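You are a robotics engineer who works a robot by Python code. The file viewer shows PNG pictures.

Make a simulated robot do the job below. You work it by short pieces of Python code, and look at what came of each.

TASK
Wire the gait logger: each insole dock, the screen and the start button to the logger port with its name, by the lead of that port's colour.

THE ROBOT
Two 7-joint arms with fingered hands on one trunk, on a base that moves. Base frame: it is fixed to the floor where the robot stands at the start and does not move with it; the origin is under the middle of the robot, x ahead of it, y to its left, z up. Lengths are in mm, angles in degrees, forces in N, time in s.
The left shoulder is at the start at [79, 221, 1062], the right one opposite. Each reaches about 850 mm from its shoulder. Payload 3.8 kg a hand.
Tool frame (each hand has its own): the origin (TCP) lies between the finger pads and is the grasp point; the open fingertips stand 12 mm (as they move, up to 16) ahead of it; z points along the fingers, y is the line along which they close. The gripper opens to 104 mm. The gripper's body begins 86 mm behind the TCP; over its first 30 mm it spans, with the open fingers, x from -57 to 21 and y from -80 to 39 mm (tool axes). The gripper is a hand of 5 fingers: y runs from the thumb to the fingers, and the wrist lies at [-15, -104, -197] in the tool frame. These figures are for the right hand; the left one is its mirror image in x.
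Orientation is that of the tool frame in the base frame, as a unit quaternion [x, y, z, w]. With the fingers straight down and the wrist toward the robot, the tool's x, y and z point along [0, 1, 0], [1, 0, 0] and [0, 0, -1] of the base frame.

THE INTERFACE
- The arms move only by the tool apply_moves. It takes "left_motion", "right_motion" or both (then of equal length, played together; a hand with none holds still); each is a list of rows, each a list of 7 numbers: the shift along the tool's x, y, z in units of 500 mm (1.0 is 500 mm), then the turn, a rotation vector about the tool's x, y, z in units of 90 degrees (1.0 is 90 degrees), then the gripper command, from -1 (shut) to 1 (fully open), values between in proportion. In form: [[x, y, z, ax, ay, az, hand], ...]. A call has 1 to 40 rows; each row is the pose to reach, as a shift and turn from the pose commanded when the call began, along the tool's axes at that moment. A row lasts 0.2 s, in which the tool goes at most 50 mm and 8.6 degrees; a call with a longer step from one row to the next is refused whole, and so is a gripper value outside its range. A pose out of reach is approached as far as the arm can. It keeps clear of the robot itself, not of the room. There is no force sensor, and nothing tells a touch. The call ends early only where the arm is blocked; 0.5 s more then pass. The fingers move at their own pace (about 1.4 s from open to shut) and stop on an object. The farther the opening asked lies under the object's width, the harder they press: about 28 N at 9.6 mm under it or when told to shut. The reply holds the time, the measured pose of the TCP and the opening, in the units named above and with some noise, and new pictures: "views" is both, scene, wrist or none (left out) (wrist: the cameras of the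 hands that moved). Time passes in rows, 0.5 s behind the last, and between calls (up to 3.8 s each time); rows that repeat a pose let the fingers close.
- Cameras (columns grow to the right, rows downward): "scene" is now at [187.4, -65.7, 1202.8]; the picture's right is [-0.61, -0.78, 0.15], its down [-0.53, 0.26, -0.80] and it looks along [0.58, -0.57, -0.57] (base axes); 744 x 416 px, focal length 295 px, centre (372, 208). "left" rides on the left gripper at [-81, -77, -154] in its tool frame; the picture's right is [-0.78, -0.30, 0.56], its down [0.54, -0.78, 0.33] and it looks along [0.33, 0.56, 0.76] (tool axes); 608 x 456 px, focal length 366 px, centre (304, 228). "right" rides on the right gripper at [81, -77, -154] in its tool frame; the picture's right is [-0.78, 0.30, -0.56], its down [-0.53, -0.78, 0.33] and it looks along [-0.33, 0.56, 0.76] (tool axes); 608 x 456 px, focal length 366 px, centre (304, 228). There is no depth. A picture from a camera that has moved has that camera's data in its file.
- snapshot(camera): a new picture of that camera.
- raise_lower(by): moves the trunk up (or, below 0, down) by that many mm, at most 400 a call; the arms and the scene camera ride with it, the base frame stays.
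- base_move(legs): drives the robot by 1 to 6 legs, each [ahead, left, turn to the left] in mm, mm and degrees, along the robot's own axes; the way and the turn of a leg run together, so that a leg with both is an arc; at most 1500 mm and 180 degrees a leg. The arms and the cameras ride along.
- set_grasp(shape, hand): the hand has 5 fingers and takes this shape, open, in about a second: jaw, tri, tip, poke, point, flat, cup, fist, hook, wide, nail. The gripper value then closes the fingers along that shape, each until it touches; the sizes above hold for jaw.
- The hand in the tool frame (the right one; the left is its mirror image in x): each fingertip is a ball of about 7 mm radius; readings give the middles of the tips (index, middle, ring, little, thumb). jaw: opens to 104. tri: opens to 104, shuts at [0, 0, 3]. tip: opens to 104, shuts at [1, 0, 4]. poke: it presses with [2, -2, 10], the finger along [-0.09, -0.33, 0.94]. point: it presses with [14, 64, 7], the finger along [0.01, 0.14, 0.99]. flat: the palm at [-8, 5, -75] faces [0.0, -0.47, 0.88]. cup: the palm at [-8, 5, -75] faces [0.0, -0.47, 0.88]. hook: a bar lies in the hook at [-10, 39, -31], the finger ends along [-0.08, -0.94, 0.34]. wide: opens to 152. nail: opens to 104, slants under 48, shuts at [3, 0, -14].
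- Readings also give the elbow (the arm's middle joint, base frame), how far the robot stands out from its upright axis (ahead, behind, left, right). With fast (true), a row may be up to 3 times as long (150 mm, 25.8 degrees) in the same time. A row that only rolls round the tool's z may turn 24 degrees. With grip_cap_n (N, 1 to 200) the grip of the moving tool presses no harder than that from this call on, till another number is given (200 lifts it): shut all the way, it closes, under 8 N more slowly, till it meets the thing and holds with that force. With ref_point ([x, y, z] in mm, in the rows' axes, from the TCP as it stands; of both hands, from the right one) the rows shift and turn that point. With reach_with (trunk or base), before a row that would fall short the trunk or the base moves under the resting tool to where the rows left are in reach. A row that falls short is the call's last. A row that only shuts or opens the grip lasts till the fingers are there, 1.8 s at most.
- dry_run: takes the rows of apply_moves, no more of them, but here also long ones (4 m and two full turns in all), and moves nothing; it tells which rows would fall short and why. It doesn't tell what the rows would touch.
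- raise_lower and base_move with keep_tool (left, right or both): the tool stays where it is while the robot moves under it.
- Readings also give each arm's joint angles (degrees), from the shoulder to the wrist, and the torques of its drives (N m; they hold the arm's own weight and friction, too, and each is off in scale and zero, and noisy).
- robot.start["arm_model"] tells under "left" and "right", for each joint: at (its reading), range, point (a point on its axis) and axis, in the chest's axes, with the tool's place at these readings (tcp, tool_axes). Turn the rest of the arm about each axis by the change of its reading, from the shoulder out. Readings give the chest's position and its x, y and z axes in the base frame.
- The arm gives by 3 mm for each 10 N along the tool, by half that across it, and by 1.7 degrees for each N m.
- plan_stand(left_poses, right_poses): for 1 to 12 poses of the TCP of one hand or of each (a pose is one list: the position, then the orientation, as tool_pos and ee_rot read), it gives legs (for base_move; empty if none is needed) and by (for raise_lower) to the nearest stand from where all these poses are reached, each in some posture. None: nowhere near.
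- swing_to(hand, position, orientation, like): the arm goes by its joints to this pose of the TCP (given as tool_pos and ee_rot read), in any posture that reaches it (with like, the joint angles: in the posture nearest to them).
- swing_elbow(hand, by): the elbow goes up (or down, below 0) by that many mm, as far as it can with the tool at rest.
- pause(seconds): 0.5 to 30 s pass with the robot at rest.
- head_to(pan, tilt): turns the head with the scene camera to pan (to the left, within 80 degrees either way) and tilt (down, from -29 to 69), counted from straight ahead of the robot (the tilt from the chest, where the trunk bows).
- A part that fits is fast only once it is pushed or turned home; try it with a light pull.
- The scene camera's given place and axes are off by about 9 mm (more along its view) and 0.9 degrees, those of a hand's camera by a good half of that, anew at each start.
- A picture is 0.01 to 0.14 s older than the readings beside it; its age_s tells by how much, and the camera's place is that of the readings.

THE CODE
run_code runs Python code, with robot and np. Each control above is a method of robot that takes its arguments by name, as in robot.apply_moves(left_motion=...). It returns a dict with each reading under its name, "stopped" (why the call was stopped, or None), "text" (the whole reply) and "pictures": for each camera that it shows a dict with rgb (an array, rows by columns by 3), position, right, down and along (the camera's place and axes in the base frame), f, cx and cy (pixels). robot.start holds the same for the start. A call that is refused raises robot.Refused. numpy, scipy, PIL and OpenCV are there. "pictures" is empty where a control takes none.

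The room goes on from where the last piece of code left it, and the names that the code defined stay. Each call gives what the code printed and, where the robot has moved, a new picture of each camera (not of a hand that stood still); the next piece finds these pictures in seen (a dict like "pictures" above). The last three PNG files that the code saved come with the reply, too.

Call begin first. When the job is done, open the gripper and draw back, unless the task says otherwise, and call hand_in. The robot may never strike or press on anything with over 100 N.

Request:
begin()

```text
The code runs in /workdir/runs/start0.
clock: 0.0
left_tool_pos: [469.2, -18.2, 1161.4]
left_ee_rot: [0.706, 0.708, 0.0, 0.0]
left_opening: 103.6
left_shape: jaw
left_fingertips: [[-5.8, 57.8, 3.0], [11.1, 59.0, 4.3], [27.5, 59.4, 0.1], [43.9, 56.8, -19.1], [-0.6, -59.4, 1.9]]
left_joint angles: [124.7, 14.8, -60.6, 93.4, 74.1, -115.2, 71.0]
left_joint torques: [11.14, 1.06, 9.06, -1.78, -0.67, 0.24, 0.02]
left_elbow: [344.3, 271.3, 1177.8]
right_tool_pos: [356.8, -398.6, 1117.0]
right_ee_rot: [0.706, 0.708, 0.0, 0.0]
right_opening: 103.6
right_shape: jaw
right_fingertips: [[5.4, 58.0, 2.8], [-10.9, 59.2, 3.7], [-27.7, 59.6, 0.9], [-43.2, 56.8, -18.8], [0.7, -59.0, 2.4]]
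right_joint angles: [70.3, 126.4, -20.9, 120.2, 121.3, -75.6, 13.2]
right_joint torques: [1.67, 6.65, 3.41, -4.87, -0.15, 1.0, -0.02]
right_elbow: [-41.5, -463.9, 1174.2]
trunk travel left (down, up): [-150.0, 306.0]
robot x, y, heading: [-3.4, 4.6, -0.1]
stands out: [546.0, 316.0, 342.0, 536.0]
chest position: [40.0, 1.4, 1070.3]
chest axes: [[0.97, 0.0, -0.243], [0.0, 1.0, 0.0001], [0.243, -0.0001, 0.97]]
head pan, tilt: [-39.2, 24.6]
at 0 s; pictures: scene, right, left
```

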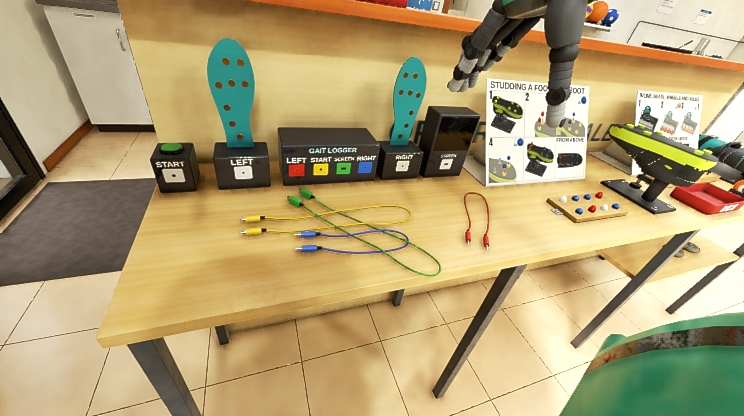

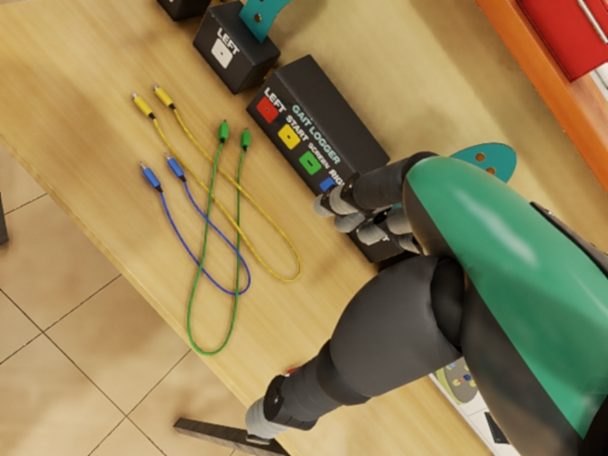

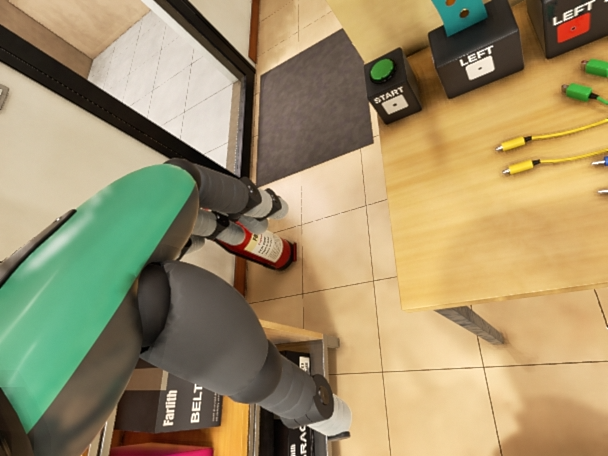

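```python
import numpy as np, cv2, json, time
from PIL import Image
from scipy.spatial.transform import Rotation as R
np.set_printoptions(precision=2, suppress=True, linewidth=150)
S=robot.start
print(S.keys())
for k,p in S['pictures'].items():
    print(k,{a:(b if a!='rgb' else b.shape) for a,b in p.items()})
print(S['arm_model'])
def crop(p,box,s,name):
    im=Image.fromarray(np.asarray(p['rgb']).astype(np.uint8)).crop(box)
    im=im.resize((int(im.width*s),int(im.height*s)),Image.BICUBIC); im.save(name)
crop(S['pictures']['scene'],(130,100,510,300),4,'a.png')
crop(S['pictures']['right'],(100,0,400,300),4,'b.png')
crop(S['pictures']['left'],(350,0,608,220),4,'c.png')
```

```text
dict_keys(['stopped', 'text', 'clock', 'left_tool_pos', 'left_ee_rot', 'left_opening', 'left_shape', 'left_fingertips', 'left_joint angles', 'left_joint torques', 'left_elbow', 'right_tool_pos', 'right_ee_rot', 'right_opening', 'right_shape', 'right_fingertips', 'right_joint angles', 'right_joint torques', 'right_elbow', 'trunk travel left (down, up)', 'robot x, y, heading', 'stands out', 'chest position', 'chest axes', 'head pan, tilt', 'pictures', 'arm_model'])
scene {'position': array([ 187.4,  -65.7, 1202.8]), 'right': array([-0.61, -0.78,  0.15]), 'down': array([-0.53,  0.26, -0.8 ]), 'along': array([ 0.58, -0.57, -0.57]), 'f': 295.4, 'cx': 372.0, 'cy': 208.0, 'age_s': 0.043, 'rgb': (416, 744, 3)}
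right {'position': array([ 280.4, -317.6, 1271.6]), 'right': array([ 0.29, -0.78,  0.55]), 'down': array([-0.78, -0.53, -0.33]), 'along': array([ 0.56, -0.33, -0.76]), 'f': 366.5, 'cx': 304.0, 'cy': 228.0, 'age_s': 0.04, 'rgb': (456, 608, 3)}
left {'position': array([ 392.2, -100.1, 1315. ]), 'right': array([-0.3 , -0.78, -0.56]), 'down': array([-0.78,  0.53, -0.33]), 'along': array([ 0.56,  0.33, -0.76]), 'f': 366.5, 'cx': 304.0, 'cy': 228.0, 'age_s': 0.034, 'rgb': (456, 608, 3)}
{'left': {'at': [124.69, 14.76, -60.55, 93.41, 74.14, -115.17, 71.0], 'range': [[-66.0, 170.0], [-23.0, 147.0], [-147.0, 147.0], [2.0, 144.0], [-164.0, 164.0], [-115.0, 115.0], [-172.0, 172.0]], 'point': [[39.7, 152.2, 0.2], [39.7, 221.2, 0.2], [109.4, 243.5, 48.4], [269.0, 270.7, 176.6], [277.1, 186.9, 246.0], [244.9, -3.9, 356.8], [287.6, -3.9, 322.2]], 'axis': [[0.0, -1.0, 0.0001], [-0.5693, 0.0001, 0.8221], [-0.795, -0.2548, -0.5505], [0.5987, -0.4755, -0.6446], [0.1446, 0.8557, -0.4969], [-0.5942, -0.3265, -0.7351], [-0.7776, -0.0004, 0.6287]], 'slides': [False, False, False, False, False, False, False], 'tcp': [394.1, -18.8, 190.8], 'tool_axes': [[-0.0009, 1.0, -0.0004], [0.9701, 0.001, 0.2426], [0.2426, -0.0002, -0.9701]]}, 'right': {'at': [70.35, 126.39, -20.85, 120.17, 121.32, -75.63, 13.25], 'range': [[-66.0, 170.0], [-23.0, 147.0], [-147.0, 147.0], [2.0, 144.0], [-164.0, 164.0], [-115.0, 115.0], [-172.0, 172.0]], 'point': [[39.7, -152.0, 0.2], [39.7, -221.0, 0.2], [-9.3, -291.5, 17.7], [-106.2, -462.3, 81.7], [-29.4, -462.7, 159.0], [145.9, -413.2, 287.8], [188.7, -413.2, 253.2]], 'axis': [[0.0, -1.0, 0.0001], [-0.3361, -0.0001, -0.9418], [-0.5588, -0.805, 0.1995], [-0.5889, 0.5545, 0.5881], [0.7857, 0.222, 0.5774], [0.1441, -0.9734, 0.1781], [0.7778, 0.0001, -0.6285]], 'slides': [False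, False, False, False, False, False, False], 'tcp': [295.1, -398.2, 121.9], 'tool_axes': [[-0.0001, 1.0, 0.0001], [0.97, 0.0001, 0.243], [0.243, 0.0001, -0.97]]}}
at 0 s; pictures: a.png, b.png, c.png
```

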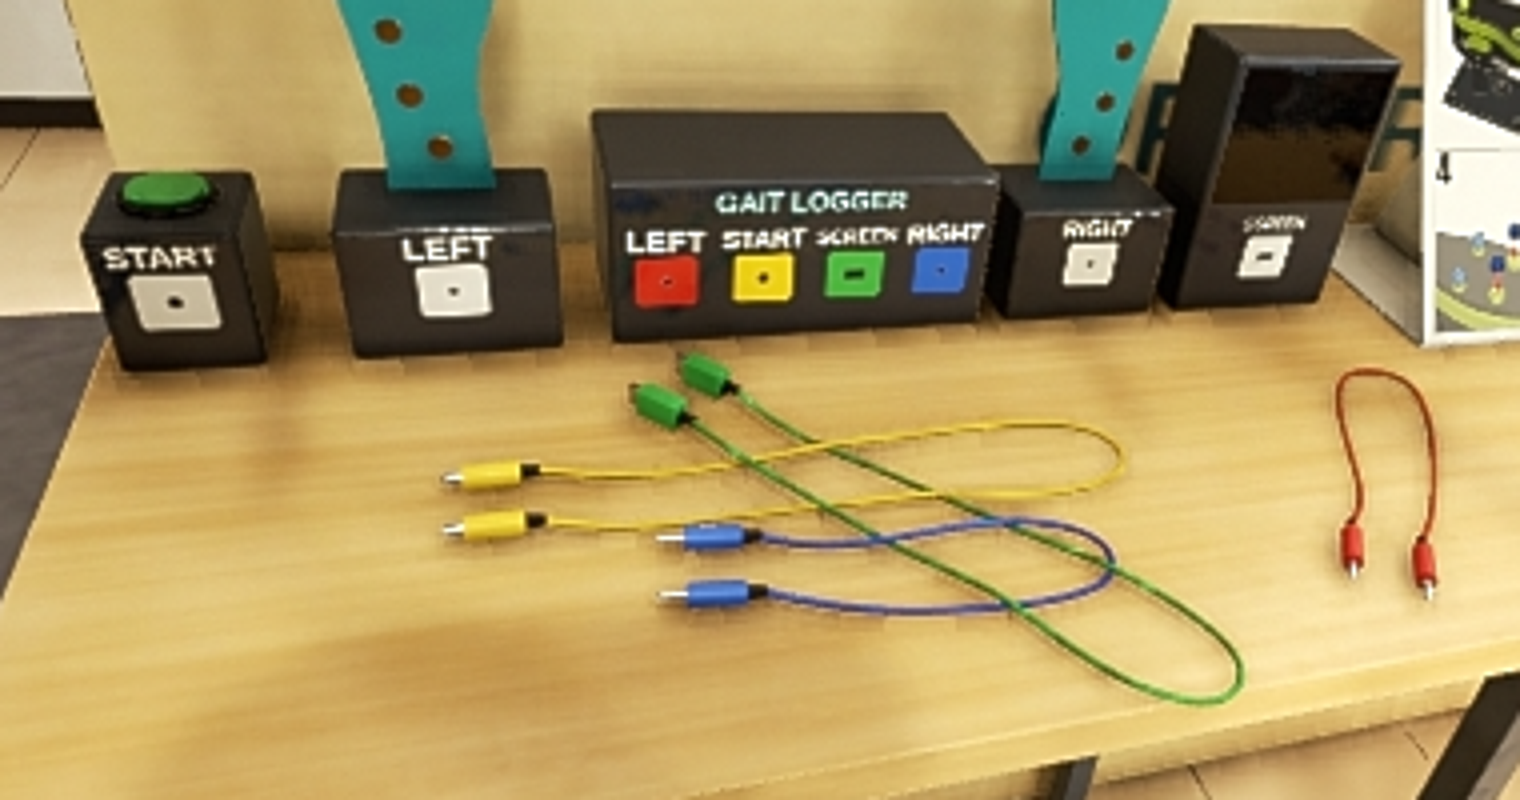

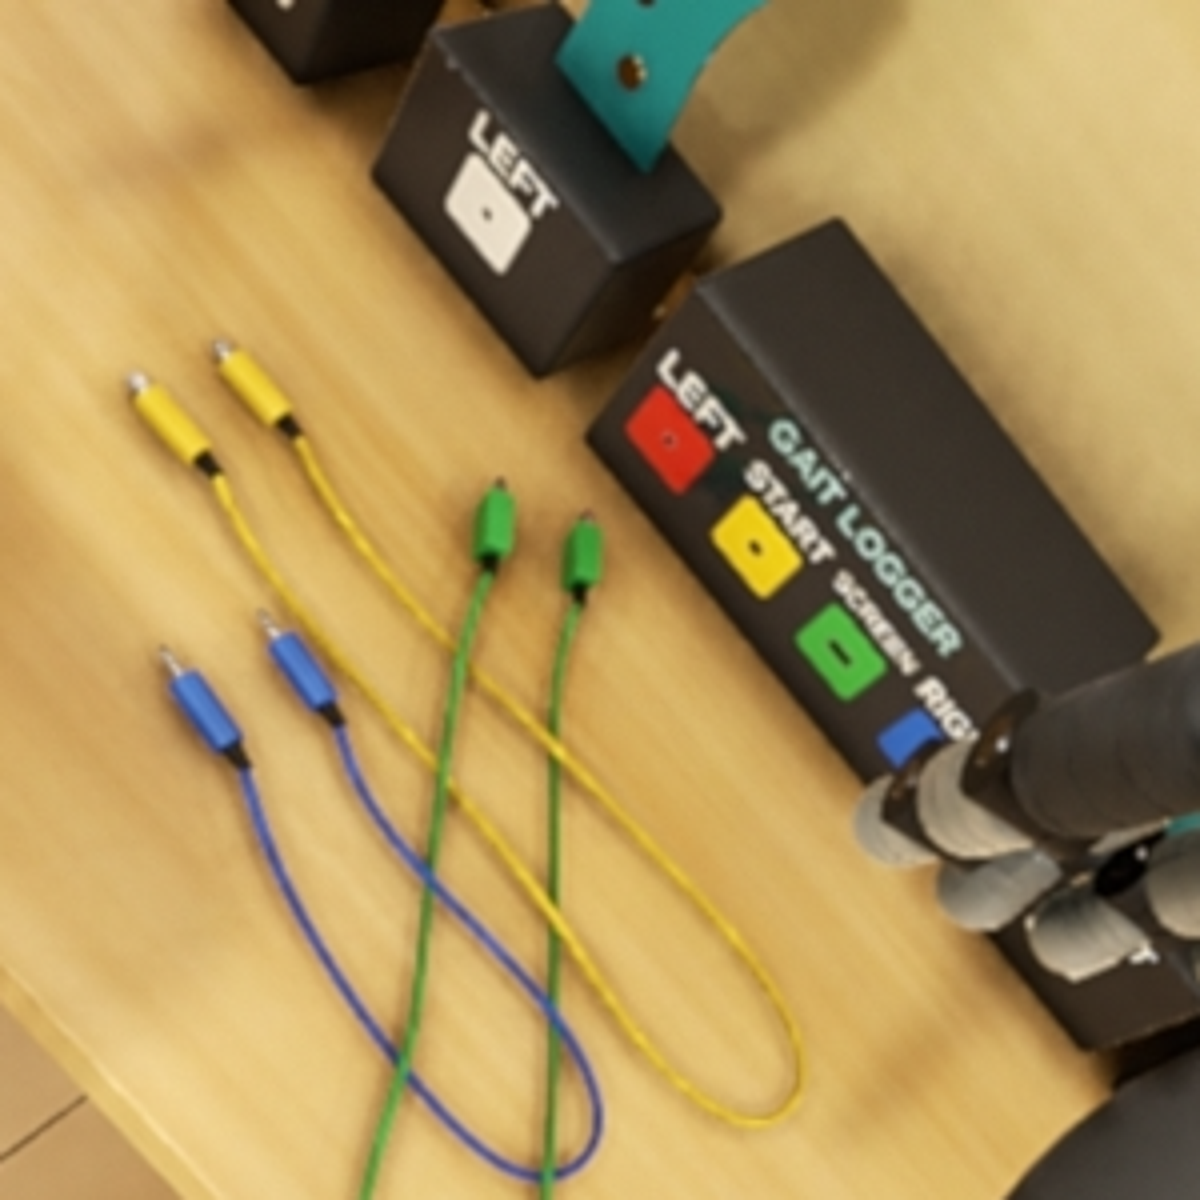

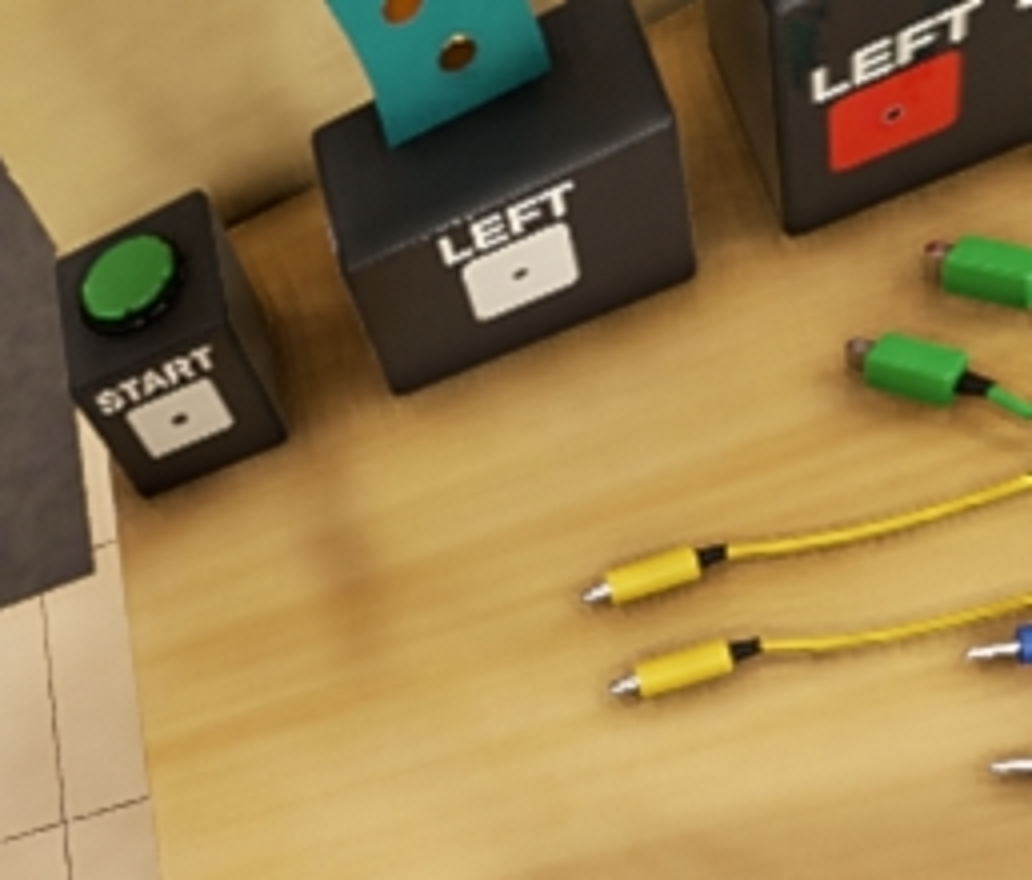

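```python
def ray(p,uv):
    d=np.array(p['along'])+np.array(p['right'])*(uv[0]-p['cx'])/p['f']+np.array(p['down'])*(uv[1]-p['cy'])/p['f']
    return np.array(p['position'],float),d/np.linalg.norm(d)
def tri(obs):
    A=np.zeros((3,3));b=np.zeros(3)
    for p,uv in obs:
        o,d=ray(p,uv);M=np.eye(3)-np.outer(d,d);A+=M;b+=M@o
    X=np.linalg.solve(A,b)
    res=[np.linalg.norm(np.cross(X-ray(p,uv)[0],ray(p,uv)[1])) for p,uv in obs]
    return X,np.array(res)
def proj(p,X):
    v=np.array(X,float)-np.array(p['position'])
    z=v@np.array(p['along'])
    return np.stack([p['cx']+p['f']*(v@np.array(p['right']))/z,p['cy']+p['f']*(v@np.array(p['down']))/z],-1)
def onz(p,uv,z):
    o,d=ray(p,uv);return o+d*(z-o[2])/d[2]
P=S['pictures']
sc=lambda u,v:(P['scene'],(130+u/4,100+v/4))
rr=lambda u,v:(P['right'],(100+u/4,v/4))
ll=lambda u,v:(P['left'],(350+u/4,v/4))
F={'dSTART':[sc(175,301),ll(180,419)],
'dLEFT':[sc(453,291),rr(487,214),ll(520,273)],
'red':[sc(667,281),rr(670,440),ll(893,114)],
'yel':[sc(763,277),rr(755,547)],
'grn':[sc(854,273),rr(840,653)],
'ytip1':[sc(442,480),rr(217,345),ll(583,598)],
'ytip2':[sc(444,531),rr(131,376),ll(611,689)],
'btip1':[sc(657,538),rr(262,612),ll(967,656)],
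'btip2':[sc(659,597),rr(163,650),ll(992,768)],
'logcorner':[sc(615,342),rr(587,437),ll(790,235)],
'leftcorner':[sc(563,345),rr(540,378),ll(695,272)],
'leftcorner2':[sc(356,358),rr(374,177),ll(398,393)],
}
for k,o in F.items(): print(k,*tri(o))
print(S['pictures']['right']['right'].tolist())
```

```text
dSTART [ 846.73 -120.88  833.74] [2.8 2.8]
dLEFT [ 816.93 -254.24  820.33] [5.94 4.72 3.09]
red [ 772.64 -366.3   825.08] [5.79 5.16 4.58]
yel [ 749.85 -421.75  829.96] [4.87 4.87]
grn [ 726.54 -475.07  833.68] [4.97 4.97]
ytip1 [ 705.4  -204.23  777.51] [4.46 3.79 2.7 ]
ytip2 [ 666.49 -191.08  778.31] [3.3  2.89 2.5 ]
btip1 [ 608.72 -276.59  781.83] [3.38 3.24 3.87]
btip2 [ 573.11 -259.08  779.51] [2.49 2.29 3.22]
logcorner [ 789.57 -339.44  778.75] [5.11 4.52 4.24]
leftcorner [ 799.81 -309.25  779.36] [4.17 3.68 3.57]
leftcorner2 [ 843.28 -203.14  772.76] [5.85 4.09 2.96]
[0.295, -0.7781, 0.5547]
at 0 s; pictures: none, as the robot has not moved
```

```python
th=np.radians(-23)
def uvz(X):
    X=np.array(X,float);return np.stack([X[...,0]*np.cos(th)+X[...,1]*np.sin(th),-X[...,0]*np.sin(th)+X[...,1]*np.cos(th),X[...,2]],-1)
p=P['scene']
for n,uv,z in [('FL',(97,338),775),('edge',(520,254),775),('edge2',(700,216),775),('BL',(160,175),775),('leg',(437,396),0),('legb',(398,304),0),('legb2',(222,342),0),('red1',(468,243),780),('red2',(487,249),780),('redloop',(474,193),778),('gloop',(433,275),778),('dRIGHT',(402.5,166),825),('dSCREEN',(445.5,164),825),('blue',(365,167.5),825),('card',(486,186),775),('tray',(548,202),775),('tray2',(574,222),775),('g1',(288,197),780),('g2',(300,189),780)]:
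    X=onz(p,uv,z);print(n,X,uvz(X))
for k,o in F.items(): print(k,uvz(tri(o)[0]))
crop(P['scene'],(0,0,744,416),2,'a.png')
```

```text
FL [554.    39.17 775.  ] [494.65 252.51 775.  ]
edge [ 319.26 -698.52  775.  ] [ 566.82 -518.25  775.  ]
edge2 [   74.19 -1498.65   775.  ] [  653.86 -1350.53   775.  ]
BL [ 964.87 -100.04  775.  ] [927.25 284.91 775.  ]
leg [ 310.54 -725.79    0.  ] [ 569.44 -546.75    0.  ]
legb [ 706.39 -880.55    0.  ] [ 994.3  -534.54    0.  ]
legb2 [ 957.66 -138.66    0.  ] [935.71 246.55   0.  ]
red1 [ 405.44 -607.75  780.  ] [ 610.68 -401.02  780.  ]
red2 [ 369.28 -632.19  780.  ] [ 586.94 -437.65  780.  ]
redloop [ 538.59 -821.    778.  ] [ 816.56 -545.29  778.  ]
gloop [ 383.37 -460.87  778.  ] [ 532.97 -274.44  778.  ]
dRIGHT [ 692.66 -653.36  825.  ] [ 892.89 -330.78  825.  ]
dSCREEN [ 648.76 -796.3   825.  ] [ 908.32 -479.51  825.  ]
blue [ 727.83 -543.38  825.  ] [ 882.28 -215.8   825.  ]
card [ 549.17 -903.9   775.  ] [ 858.7  -617.46  775.  ]
tray [  396.12 -1019.5    775.  ] [ 762.98 -783.68  775.  ]
tray2 [ 303.46 -985.16  775.  ] [ 664.27 -788.27  775.  ]
g1 [ 745.14 -327.12  780.  ] [813.72  -9.97 780.  ]
g2 [ 765.11 -369.29  780.  ] [848.58 -40.98 780.  ]
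dSTART [826.65 219.57 833.74]
dLEFT [851.33  85.17 820.33]
red [854.35 -35.29 825.08]
yel [855.03 -95.23 829.96]
grn [ 854.41 -153.43  833.68]
ytip1 [729.12  87.63 777.51]
ytip2 [688.17  84.53 778.31]
btip1 [668.4  -16.76 781.83]
btip2 [628.78 -14.55 779.51]
logcorner [859.43  -3.95 778.75]
leftcorner [857.06  27.84 779.36]
leftcorner2 [855.61 142.5  772.76]
at 0 s; pictures: a.png
```

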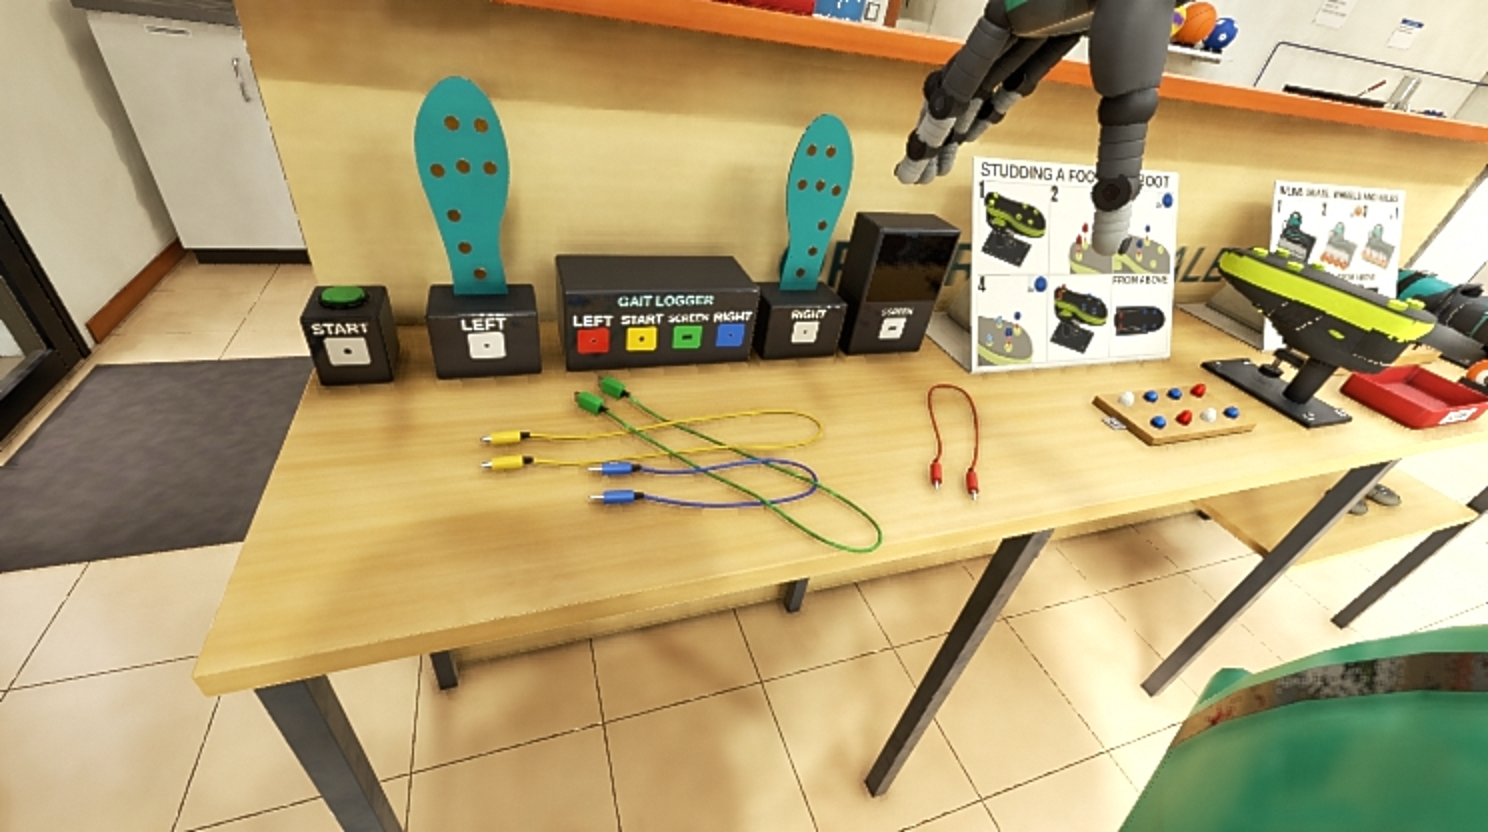

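```python
LAST=dict(S)
def upd(r):
    global LAST
    for k,v in r.items():
        if k not in('pictures','text'): LAST[k]=v
    if r.get('stopped'): print('STOPPED:',r['stopped'])
    return r
r=upd(robot.base_move(legs=[[0,0,-23],[110,-100,0]]))
print(r['text'])
r=upd(robot.head_to(pan=0,tilt=25))
print(r['text'])
```

```text
clock: 3.3
left_tool_pos: [490.8, -333.2, 1160.2]
left_ee_rot: [0.832, 0.555, 0.0, 0.0]
left_opening: 103.6
left_shape: jaw
left_fingertips: [[-5.8, 57.8, 3.0], [11.1, 59.0, 4.3], [27.5, 59.4, 0.1], [43.9, 56.8, -19.1], [-0.6, -59.4, 1.9]]
left_joint angles: [124.7, 14.8, -60.5, 93.4, 74.1, -115.2, 71.0]
left_joint torques: [11.13, 1.01, 9.11, -1.45, -0.71, 0.33, 0.01]
left_elbow: [488.2, -16.2, 1178.6]
right_tool_pos: [241.1, -639.6, 1117.7]
right_ee_rot: [0.833, 0.554, 0.0, 0.0]
right_opening: 103.6
right_shape: jaw
right_fingertips: [[5.4, 58.0, 2.8], [-10.9, 59.2, 3.7], [-27.7, 59.6, 0.9], [-43.2, 56.8, -18.8], [0.7, -59.0, 2.4]]
right_joint angles: [70.4, 126.4, -20.9, 120.2, 121.3, -75.6, 13.2]
right_joint torques: [1.7, 6.63, 3.39, -4.84, -0.17, 0.98, 0.01]
right_elbow: [-151.6, -544.8, 1177.5]
trunk travel left (down, up): [-150.0, 306.0]
robot x, y, heading: [64.8, -137.4, -22.8]
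stands out: [545.0, 388.0, 342.0, 535.0]
chest position: [102.8, -149.6, 1072.3]
chest axes: [[0.8949, -0.3746, -0.2426], [0.3861, 0.9225, -0.0003], [0.2239, -0.0934, 0.9701]]
head pan, tilt: [-39.2, 24.6]
clock: 4.8
left_tool_pos: [490.8, -333.6, 1160.0]
left_ee_rot: [0.832, 0.555, 0.0, 0.0]
left_opening: 103.6
left_shape: jaw
left_fingertips: [[-5.8, 57.8, 3.0], [11.1, 59.0, 4.3], [27.5, 59.4, 0.1], [43.9, 56.8, -19.1], [-0.6, -59.4, 1.9]]
left_joint angles: [124.7, 14.8, -60.5, 93.4, 74.1, -115.2, 71.0]
left_joint torques: [10.93, 1.0, 9.03, -1.73, -0.7, 0.29, 0.01]
left_elbow: [488.2, -16.2, 1178.6]
right_tool_pos: [241.2, -640.0, 1117.3]
right_ee_rot: [0.833, 0.554, 0.0, 0.0]
right_opening: 103.6
right_shape: jaw
right_fingertips: [[5.4, 58.0, 2.8], [-10.9, 59.2, 3.7], [-27.7, 59.6, 0.9], [-43.2, 56.8, -18.8], [0.7, -59.0, 2.4]]
right_joint angles: [70.4, 126.4, -20.9, 120.2, 121.3, -75.6, 13.2]
right_joint torques: [1.65, 6.52, 3.56, -4.83, -0.15, 0.97, -0.01]
right_elbow: [-151.6, -544.8, 1177.5]
trunk travel left (down, up): [-150.0, 306.0]
robot x, y, heading: [64.7, -137.3, -22.8]
stands out: [546.0, 389.0, 342.0, 536.0]
chest position: [102.9, -150.0, 1072.2]
chest axes: [[0.8948, -0.3745, -0.2429], [0.3861, 0.9225, 0.0001], [0.2241, -0.0939, 0.97]]
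head pan, tilt: [0.0, 25.0]
at 5 s; pictures: scene, right, left
```

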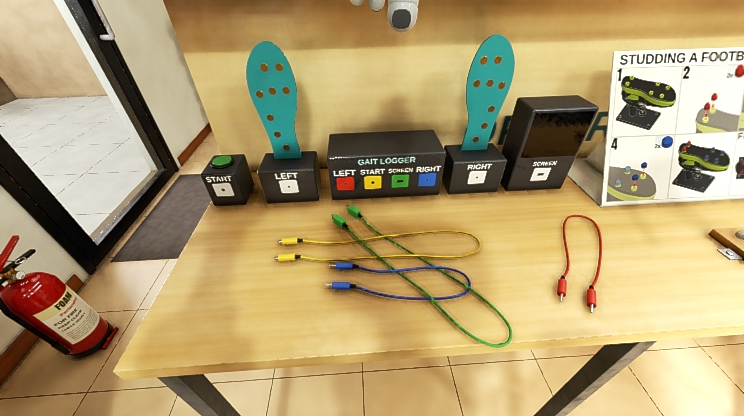

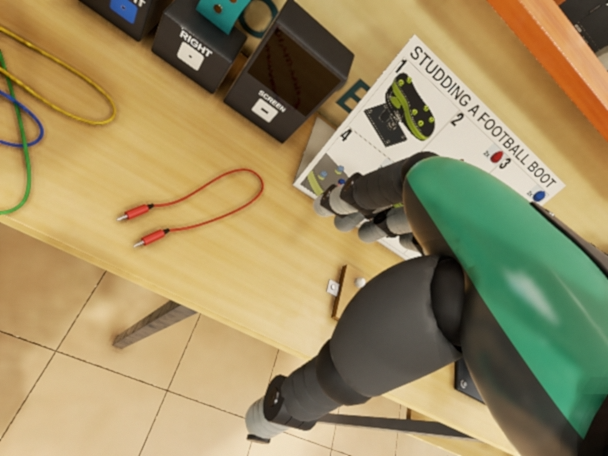

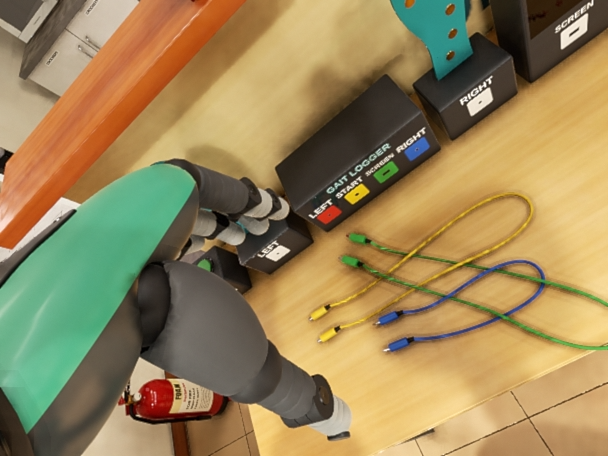

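```python
def grip(h,val,**kw):
    return upd(robot.apply_moves(**{h+'_motion':[[0,0,0,0,0,0,val]]},**kw))
g=lambda mm: mm/52-1
ims=[]
for shp in ['tri','tip','nail']:
    r=upd(robot.set_grasp(shape=shp,hand='left'))
    print(shp,r['left_opening'],r['left_fingertips'])
    for mm in [40,25,13,0]:
        r=grip('left',g(mm),views='wrist')
        print('  ',mm,r['left_opening'],r['left_fingertips'])
        if mm==13: ims.append(r['pictures']['left']['rgb'])
Image.fromarray(np.hstack(ims)).save('a.png')
print(r['clock'])
```

```text
tri 102.2 [[-7.6, 57.6, 2.8], [8.7, 59.3, 4.3], [26.0, -7.4, -51.8], [36.6, -9.3, -55.8], [-0.6, -59.4, 1.9]]
   40 40.6 [[-9.1, 27.2, 4.2], [8.7, 26.7, 4.3], [24.8, -6.5, -54.9], [36.2, -7.6, -61.7], [-0.3, -28.0, 3.2]]
   25 23.6 [[-8.4, 18.7, 4.5], [9.3, 19.2, 4.6], [25.7, -7.5, -55.7], [35.9, -8.2, -62.3], [0.5, -18.8, 2.8]]
   13 12.0 [[-8.2, 9.9, 2.0], [9.1, 8.6, 1.5], [24.7, -6.8, -58.7], [35.8, -7.9, -64.4], [-1.3, -3.7, 0.6]]
   0 0.0 [[-8.7, 4.4, 5.1], [9.1, 4.7, 4.7], [24.6, -6.6, -56.7], [37.4, -8.4, -61.5], [-0.7, -5.1, 3.2]]
tip 95.5 [[-1.8, 55.2, 3.1], [10.1, -3.8, -45.8], [24.6, -6.6, -56.7], [36.5, -8.0, -62.7], [0.6, -55.9, 3.1]]
   40 39.8 [[0.1, 27.3, 3.4], [9.1, -4.5, -46.5], [24.5, -6.6, -55.1], [35.8, -6.9, -62.3], [0.3, -28.1, 2.5]]
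   25 22.5 [[0.3, 14.3, 3.4], [8.9, -3.6, -48.1], [24.6, -6.8, -56.3], [36.6, -7.7, -62.7], [-0.5, -16.3, 2.4]]
   13 10.4 [[-1.1, 13.2, 4.8], [9.0, -3.9, -47.3], [24.6, -6.8, -56.3], [35.9, -7.6, -62.0], [0.4, -13.5, 3.5]]
   0 0.1 [[-2.6, 4.8, 4.6], [8.9, -4.8, -48.7], [24.6, -6.3, -56.8], [36.7, -8.1, -63.9], [0.0, -3.4, 1.8]]
nail 92.3 [[-0.6, 55.6, 2.5], [9.2, -3.8, -48.6], [24.2, -7.4, -55.2], [35.8, -7.6, -62.7], [0.7, -54.3, 2.4]]
   40 40.7 [[-0.5, 27.3, -13.9], [8.7, -3.6, -47.2], [24.2, -7.4, -55.2], [35.8, -7.6, -62.7], [-0.9, -28.3, -15.3]]
   25 24.5 [[-3.4, 18.3, -13.5], [8.1, -3.7, -48.1], [24.2, -7.4, -55.2], [35.8, -7.6, -62.7], [-2.4, -19.7, -16.1]]
   13 13.1 [[-2.3, 13.0, -13.0], [9.1, -4.0, -47.3], [25.3, -7.1, -55.9], [35.8, -7.6, -62.7], [-2.7, -15.2, -15.0]]
   0 0.1 [[-4.3, 3.9, -13.9], [9.8, -3.5, -47.8], [24.1, -7.1, -55.9], [35.8, -7.6, -62.7], [-2.7, -7.0, -15.3]]
23.1
at 23 s; pictures: scene, left, a.png
```

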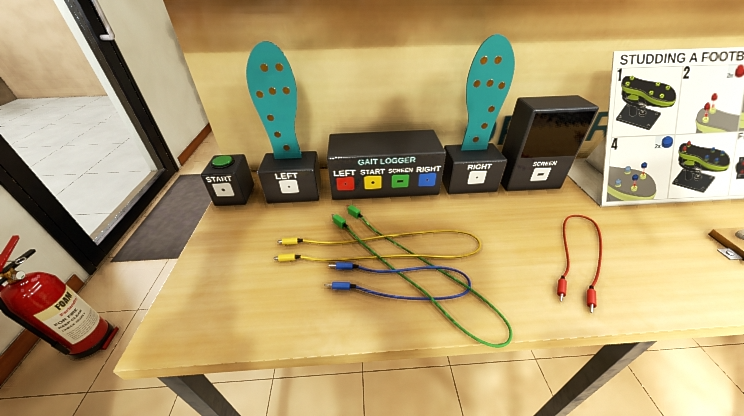

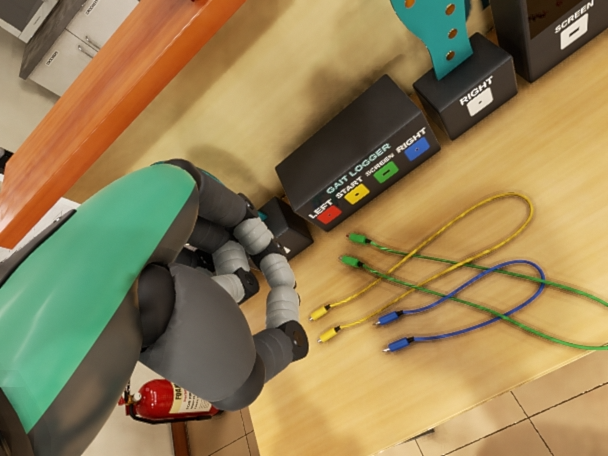

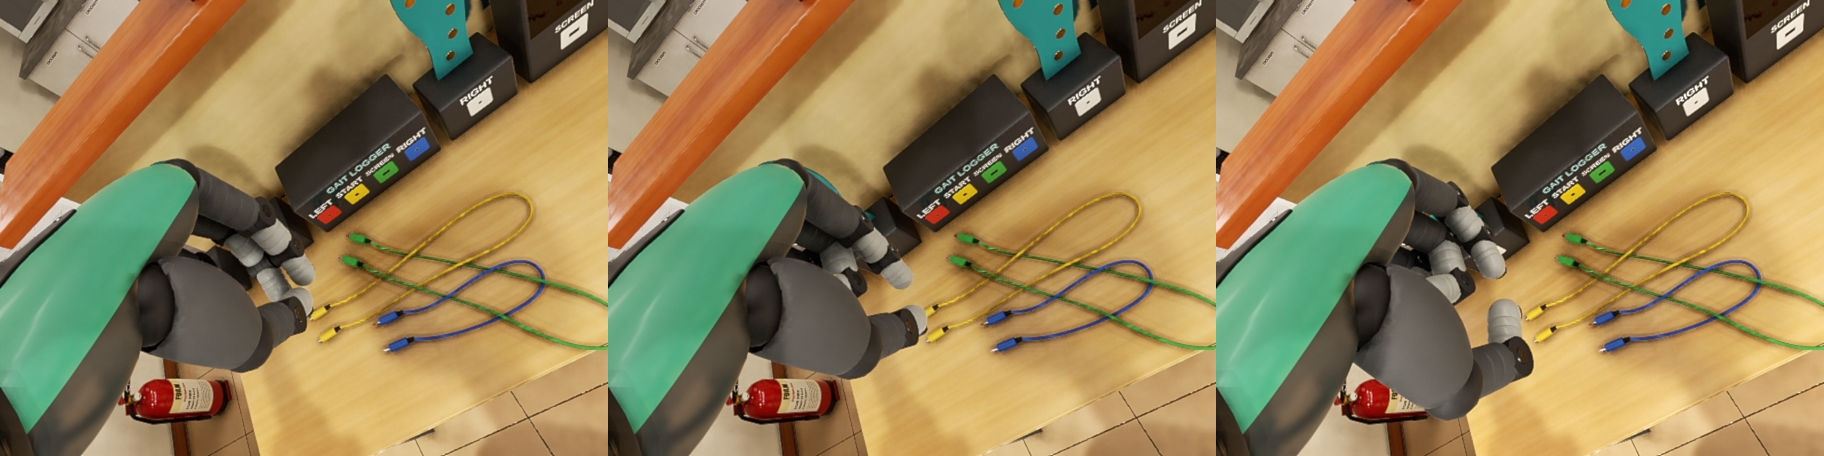

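```python
lib=r'''
import numpy as np, cv2, pickle
from PIL import Image, ImageDraw
from scipy.spatial.transform import Rotation as R, Slerp
from scipy.optimize import least_squares
TH=np.radians(-23)
RT=R.from_euler('z',TH).as_matrix()   # table->base
def T2B(X): return np.array(X,float)@RT.T
def B2T(X): return np.array(X,float)@RT
def nrm(v): v=np.array(v,float); return v/np.linalg.norm(v)
def rot(ax,deg): return R.from_rotvec(nrm(ax)*np.radians(deg)).as_matrix()
def pose(h,r=None):
    r=r or LAST
    return B2T(r[h+'_tool_pos']), RT.T@R.from_quat(r[h+'_ee_rot']).as_matrix()
def toB(p,M): return [float(x) for x in T2B(p)],[float(x) for x in R.from_matrix(RT@M).as_quat()]
AM=robot.start['arm_model']
def chest(r=None):
    r=r or LAST
    C=np.array(r['chest axes']).T; U,_,V=np.linalg.svd(C); C=U@V
    return B2T(r['chest position']),RT.T@C
def fk(h,q,ch=None):
    m=AM[h]; Rm=np.eye(3); t=np.zeros(3); pts=[]
    for i in range(7):
        p=np.array(m['point'][i]); pts.append(Rm@p+t)
        Ri=R.from_rotvec(nrm(m['axis'][i])*np.radians(q[i]-m['at'][i])).as_matrix()
        t=t+Rm@(p-Ri@p); Rm=Rm@Ri
    cp,C=ch or chest()
    A=np.array(m['tool_axes']).T
    return cp+C@(Rm@np.array(m['tcp'])+t), C@Rm@A, np.array(pts)@C.T+cp
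def ik(h,p,M,q0=None,ch=None,w=0.02,marg=4):
    rg=np.array(AM[h]['range']); lo=rg[:,0]+marg; hi=rg[:,1]-marg; mid=(lo+hi)/2
    q0=np.clip(np.array(LAST[h+'_joint angles'] if q0 is None else q0,float),lo+.1,hi-.1); ch=ch or chest()
    def f(q):
        a,B,_=fk(h,q,ch)
        return np.r_[a-p,R.from_matrix(B@M.T).as_rotvec()*300,w*100*((q-mid)/(hi-lo)*2)**3]
    s=least_squares(f,q0,bounds=(lo,hi),max_nfev=60)
    return s.x,np.linalg.norm(s.fun[:6])
def iks(h,p,M,n=8,ch=None,seed=0):
    rg=np.array(AM[h]['range']); rs=np.random.RandomState(seed); out=[]
    for i in range(n):
        q,e=ik(h,p,M,None if i==0 else rs.uniform(rg[:,0],rg[:,1])*0.7+rg.mean(1)*0.3,ch)
        if e<2 and not any(np.abs(q-o).max()<15 for o in out): out.append(q)
    return out
GR={'left':1.0,'right':1.0}
def gv(mm): return float(np.clip(mm/52-1,-1,1))
def rows_to(h,wps,step=40,astep=7.5,start=None):
    p0,M0=start or pose(h); rows=[]; pa,Ma=p0,M0
    for wp in wps:
        pb,Mb=np.array(wp[0],float),wp[1]; gg=wp[2] if len(wp)>2 and wp[2] is not None else GR[h]
        rv=R.from_matrix(Ma.T@Mb).as_rotvec()
        n=int(max(1,np.ceil(np.linalg.norm(pb-pa)/step),np.ceil(np.degrees(np.linalg.norm(rv))/astep)))
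        for k in range(1,n+1):
            p=pa+(pb-pa)*k/n; M=Ma@R.from_rotvec(rv*k/n).as_matrix()
            rows.append((p,M,gg))
        pa,Ma=pb,Mb
    return (p0,M0),rows
def enc(st,rows):
    p0,M0=st
    return [[float(x) for x in np.r_[M0.T@(p-p0)/500,R.from_matrix(M0.T@M).as_rotvec()/(np.pi/2),gg]] for p,M,gg in rows]
def path(h,wps,step=40,astep=7.5,hold=1,**kw):
    st,rows=rows_to(h,wps,step,astep); rows=rows+[rows[-1]]*hold
    while rows:
        ch=rows[:40]; rows=rows[40:]
        r=upd(robot.apply_moves(**{h+'_motion':enc(st,ch)},**kw)); GR[h]=ch[-1][2]
        st=ch[-1][:2]
        p,M=pose(h); e=np.linalg.norm(p-st[0]); a=np.degrees(R.from_matrix(M.T@st[1]).magnitude())
        if e>3 or a>2 or r['stopped']:
            print('OFF',h,p,'err',p-st[0],round(a,1)); print(r['text'][:200] if r['stopped'] else ''); 
            if r['stopped'] or e>8: raise RuntimeError('move fell short')
    return r
def move(h,p,M=None,gr=None,**kw):
    return path(h,[(p,pose(h)[1] if M is None else M,gr)],**kw)
def rel(h,d,rv=(0,0,0),about=None,step=5,astep=4,hold=1,gr=None,**kw):
    p,M=pose(h); Q=R.from_rotvec(np.radians(rv)).as_matrix(); c=p if about is None else np.array(about)
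    st,rows=rows_to(h,[(c+Q@(p-c)+np.array(d,float),Q@M,gr)],step,astep); rows+=[rows[-1]]*hold
    r=upd(robot.apply_moves(**{h+'_motion':enc(st,rows)},**kw)); GR[h]=rows[-1][2]; return r
def grip(h,val,n=1,**kw):
    GR[h]=float(val); return upd(robot.apply_moves(**{h+'_motion':[[0,0,0,0,0,0,float(val)]]*n},**kw))
def shape(h,s):
    GR[h]=1.0; return upd(robot.set_grasp(shape=s,hand=h))
def dry(h,wps):
    st,rows=rows_to(h,wps,150,25); return robot.dry_run(**{h+'_motion':enc(st,rows)})['text']
def swing(h,p,M,like=None):
    a,b=toB(p,M); kw={} if like is None else {'like':[float(x) for x in like]}
    return upd(robot.swing_to(hand=h,position=a,orientation=b,**kw))
CAMP={'left':np.array([-81,-77,-154.]),'right':np.array([81,-77,-154.])}
CAMR={'left':np.array([[-.78,-.30,.56],[.54,-.78,.33],[.33,.56,.76]]).T,'right':np.array([[-.78,.30,-.56],[-.53,-.78,.33],[-.33,.56,.76]]).T}
for _h in CAMR:
    U,_,V=np.linalg.svd(CAMR[_h]); CAMR[_h]=U@V
'''
open('lib.py','w').write(lib); exec(lib)
for h in ['left','right']:
    a,B,pts=fk(h,LAST[h+'_joint angles']); p,M=pose(h); print(h,a,p,np.degrees(R.from_matrix(B.T@M).magnitude()), pts[3],B2T(LAST[h+'_elbow']))
L=[]
for i in range(5):
    r=robot.snapshot(camera='left'); q=r['pictures']['left']
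    print(r.get('left_tool_pos'),r.get('left_ee_rot'),q['position'].tolist(),q['along'].tolist(),q['age_s'],r.get('left_fingertips',[0])[0],r.get('clock'))
print(r['text'])
```

```text
left [ 582.15 -114.16 1161.99] [ 582.13 -115.31 1160.  ] 0.051754231414299544 [ 455.65  174.52 1178.24] [ 455.72  175.84 1178.6 ]
right [ 471.09 -494.6  1118.62] [ 472.09 -494.88 1117.3 ] 0.08322176808212783 [  72.27 -560.62 1177.11] [  73.32 -560.73 1177.5 ]
None None [388.9, -378.7, 1313.7] [0.6416, 0.0937, -0.7613] 0.025 0 None
None None [388.9, -378.7, 1313.7] [0.6416, 0.0937, -0.7613] 0.025 0 None
None None [388.9, -378.7, 1313.7] [0.6416, 0.0937, -0.7613] 0.025 0 None
None None [388.9, -378.7, 1313.7] [0.6416, 0.0937, -0.7613] 0.025 0 None
None None [388.9, -378.7, 1313.7] [0.6416, 0.0937, -0.7613] 0.025 0 None
taken
at 23 s; pictures: none, as the robot has not moved
```

```python
for i in range(5):
    r=upd(robot.pause(seconds=0.5)); q=robot.snapshot(camera='left')['pictures']['left']
    p,M=pose('left')
    print(r.get('left_tool_pos'),r.get('left_ee_rot'),q['position'].tolist(),q['along'].tolist(),r.get('left_fingertips',[0])[0],M.T@(B2T(q['position'])-p))
print(type(r['left_ee_rot']),[float(x) for x in r['left_ee_rot']])
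print(chest(), LAST['robot x, y, heading'])
```

```text
[490.8, -333.6, 1160.0] [0.832, 0.555, 0.0, 0.0] [388.9, -378.7, 1313.7] [0.6416, 0.0937, -0.7613] [-4.8, 2.9, -14.2] [ -80.78  -76.76 -153.7 ]
[490.8, -333.6, 1160.0] [0.832, 0.555, 0.0, 0.0] [388.9, -378.7, 1313.7] [0.6416, 0.0937, -0.7613] [-4.8, 2.9, -14.2] [ -80.78  -76.76 -153.7 ]
[490.8, -333.6, 1160.0] [0.832, 0.555, 0.0, 0.0] [388.9, -378.7, 1313.7] [0.6416, 0.0937, -0.7613] [-4.8, 2.9, -14.2] [ -80.78  -76.76 -153.7 ]
[490.8, -333.6, 1160.0] [0.832, 0.555, 0.0, 0.0] [388.9, -378.7, 1313.7] [0.6416, 0.0937, -0.7613] [-4.8, 2.9, -14.2] [ -80.78  -76.76 -153.7 ]
[490.8, -333.6, 1160.0] [0.832, 0.555, 0.0, 0.0] [388.9, -378.7, 1313.7] [0.6416, 0.0937, -0.7613] [-4.8, 2.9, -14.2] [ -80.78  -76.76 -153.7 ]
<class 'list'> [0.832, 0.555, 0.0, 0.0]
(array([ 153.24,  -97.91, 1072.3 ]), array([[ 0.97, -0.01,  0.24],
       [ 0.  ,  1.  ,  0.  ],
       [-0.24,  0.  ,  0.97]])) [64.7, -137.3, -22.8]
at 26 s; pictures: scene
```

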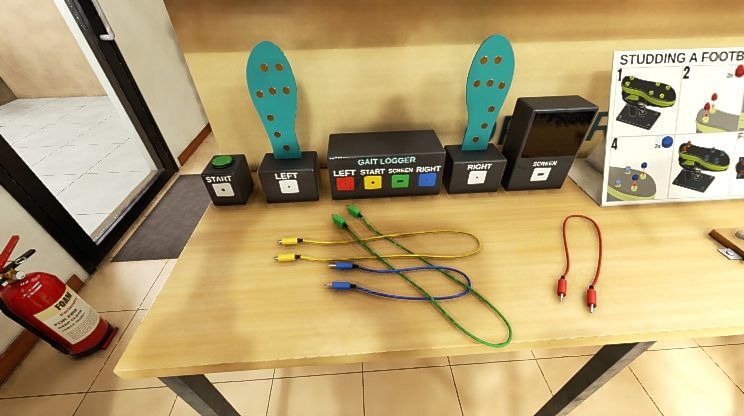

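```python
def Tcam(p):
    q=dict(p)
    for k in ['position','right','down','along']: q[k]=B2T(p[k])
    return q
P0={k:Tcam(v) for k,v in S['pictures'].items()}
P1={k:Tcam(robot.snapshot(camera=k)['pictures'][k]) for k in ['scene','left','right']}
# shelf lower front edge: rays projected to the u-z plane
def uz(p,uv):
    o,d=ray(p,uv);return o[[0,2]],nrm(d[[0,2]])
def x2(a,b):
    t=np.linalg.solve(np.c_[a[1],-b[1]],b[0]-a[0]);return a[0]+t[0]*a[1]
for nm,a,b in [('shelf low',(P0['scene'],(430,27)),(P1['left'],(130,125))),('shelf low',(P0['scene'],(430,27)),(P0['right'],(540,90)))]:
    print(nm,x2(uz(*a),uz(*b)))
print('insoleL top',tri([(P0['scene'],(228,38)),(P1['scene'],(264,41))]))
print('insoleR top',tri([(P0['scene'],(414,57)),(P1['scene'],(498,35))]))
print('screen port',tri([(P1['right'],(264,109)),(P1['scene'],(540.5,174)),(P1['left'],(574,35))]))
print('right port',tri([(P1['right'],(190,55.5)),(P1['scene'],(477,177)),(P1['left'],(479.5,101))]))
print('screen top',tri([(P1['right'],(344,82)),(P1['scene'],(598,108))]))
print('logger top',tri([(P1['left'],(431,123)),(P1['scene'],(444,152))]))
crop(P1['scene'],(180,20,640,360),3.5,'a.png')
```

```text
shelf low [ 825.63 1172.13]
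shelf low [ 806.43 1173.06]
insoleL top (array([ 914.28,   96.56, 1094.92]), array([1.19, 1.19]))
insoleR top (array([1058.26, -367.43, 1083.58]), array([0.02, 0.02]))
screen port (array([ 861.12, -452.16,  846.3 ]), array([ 7.22,  8.35, 12.03]))
right port (array([ 862.75, -319.44,  838.59]), array([6.7 , 6.68, 8.39]))
screen top (array([ 858.08, -514.98,  988.91]), array([9.67, 9.67]))
logger top (array([ 807.2 , -230.67,  933.87]), array([3.73, 3.73]))
at 26 s; pictures: a.png
```

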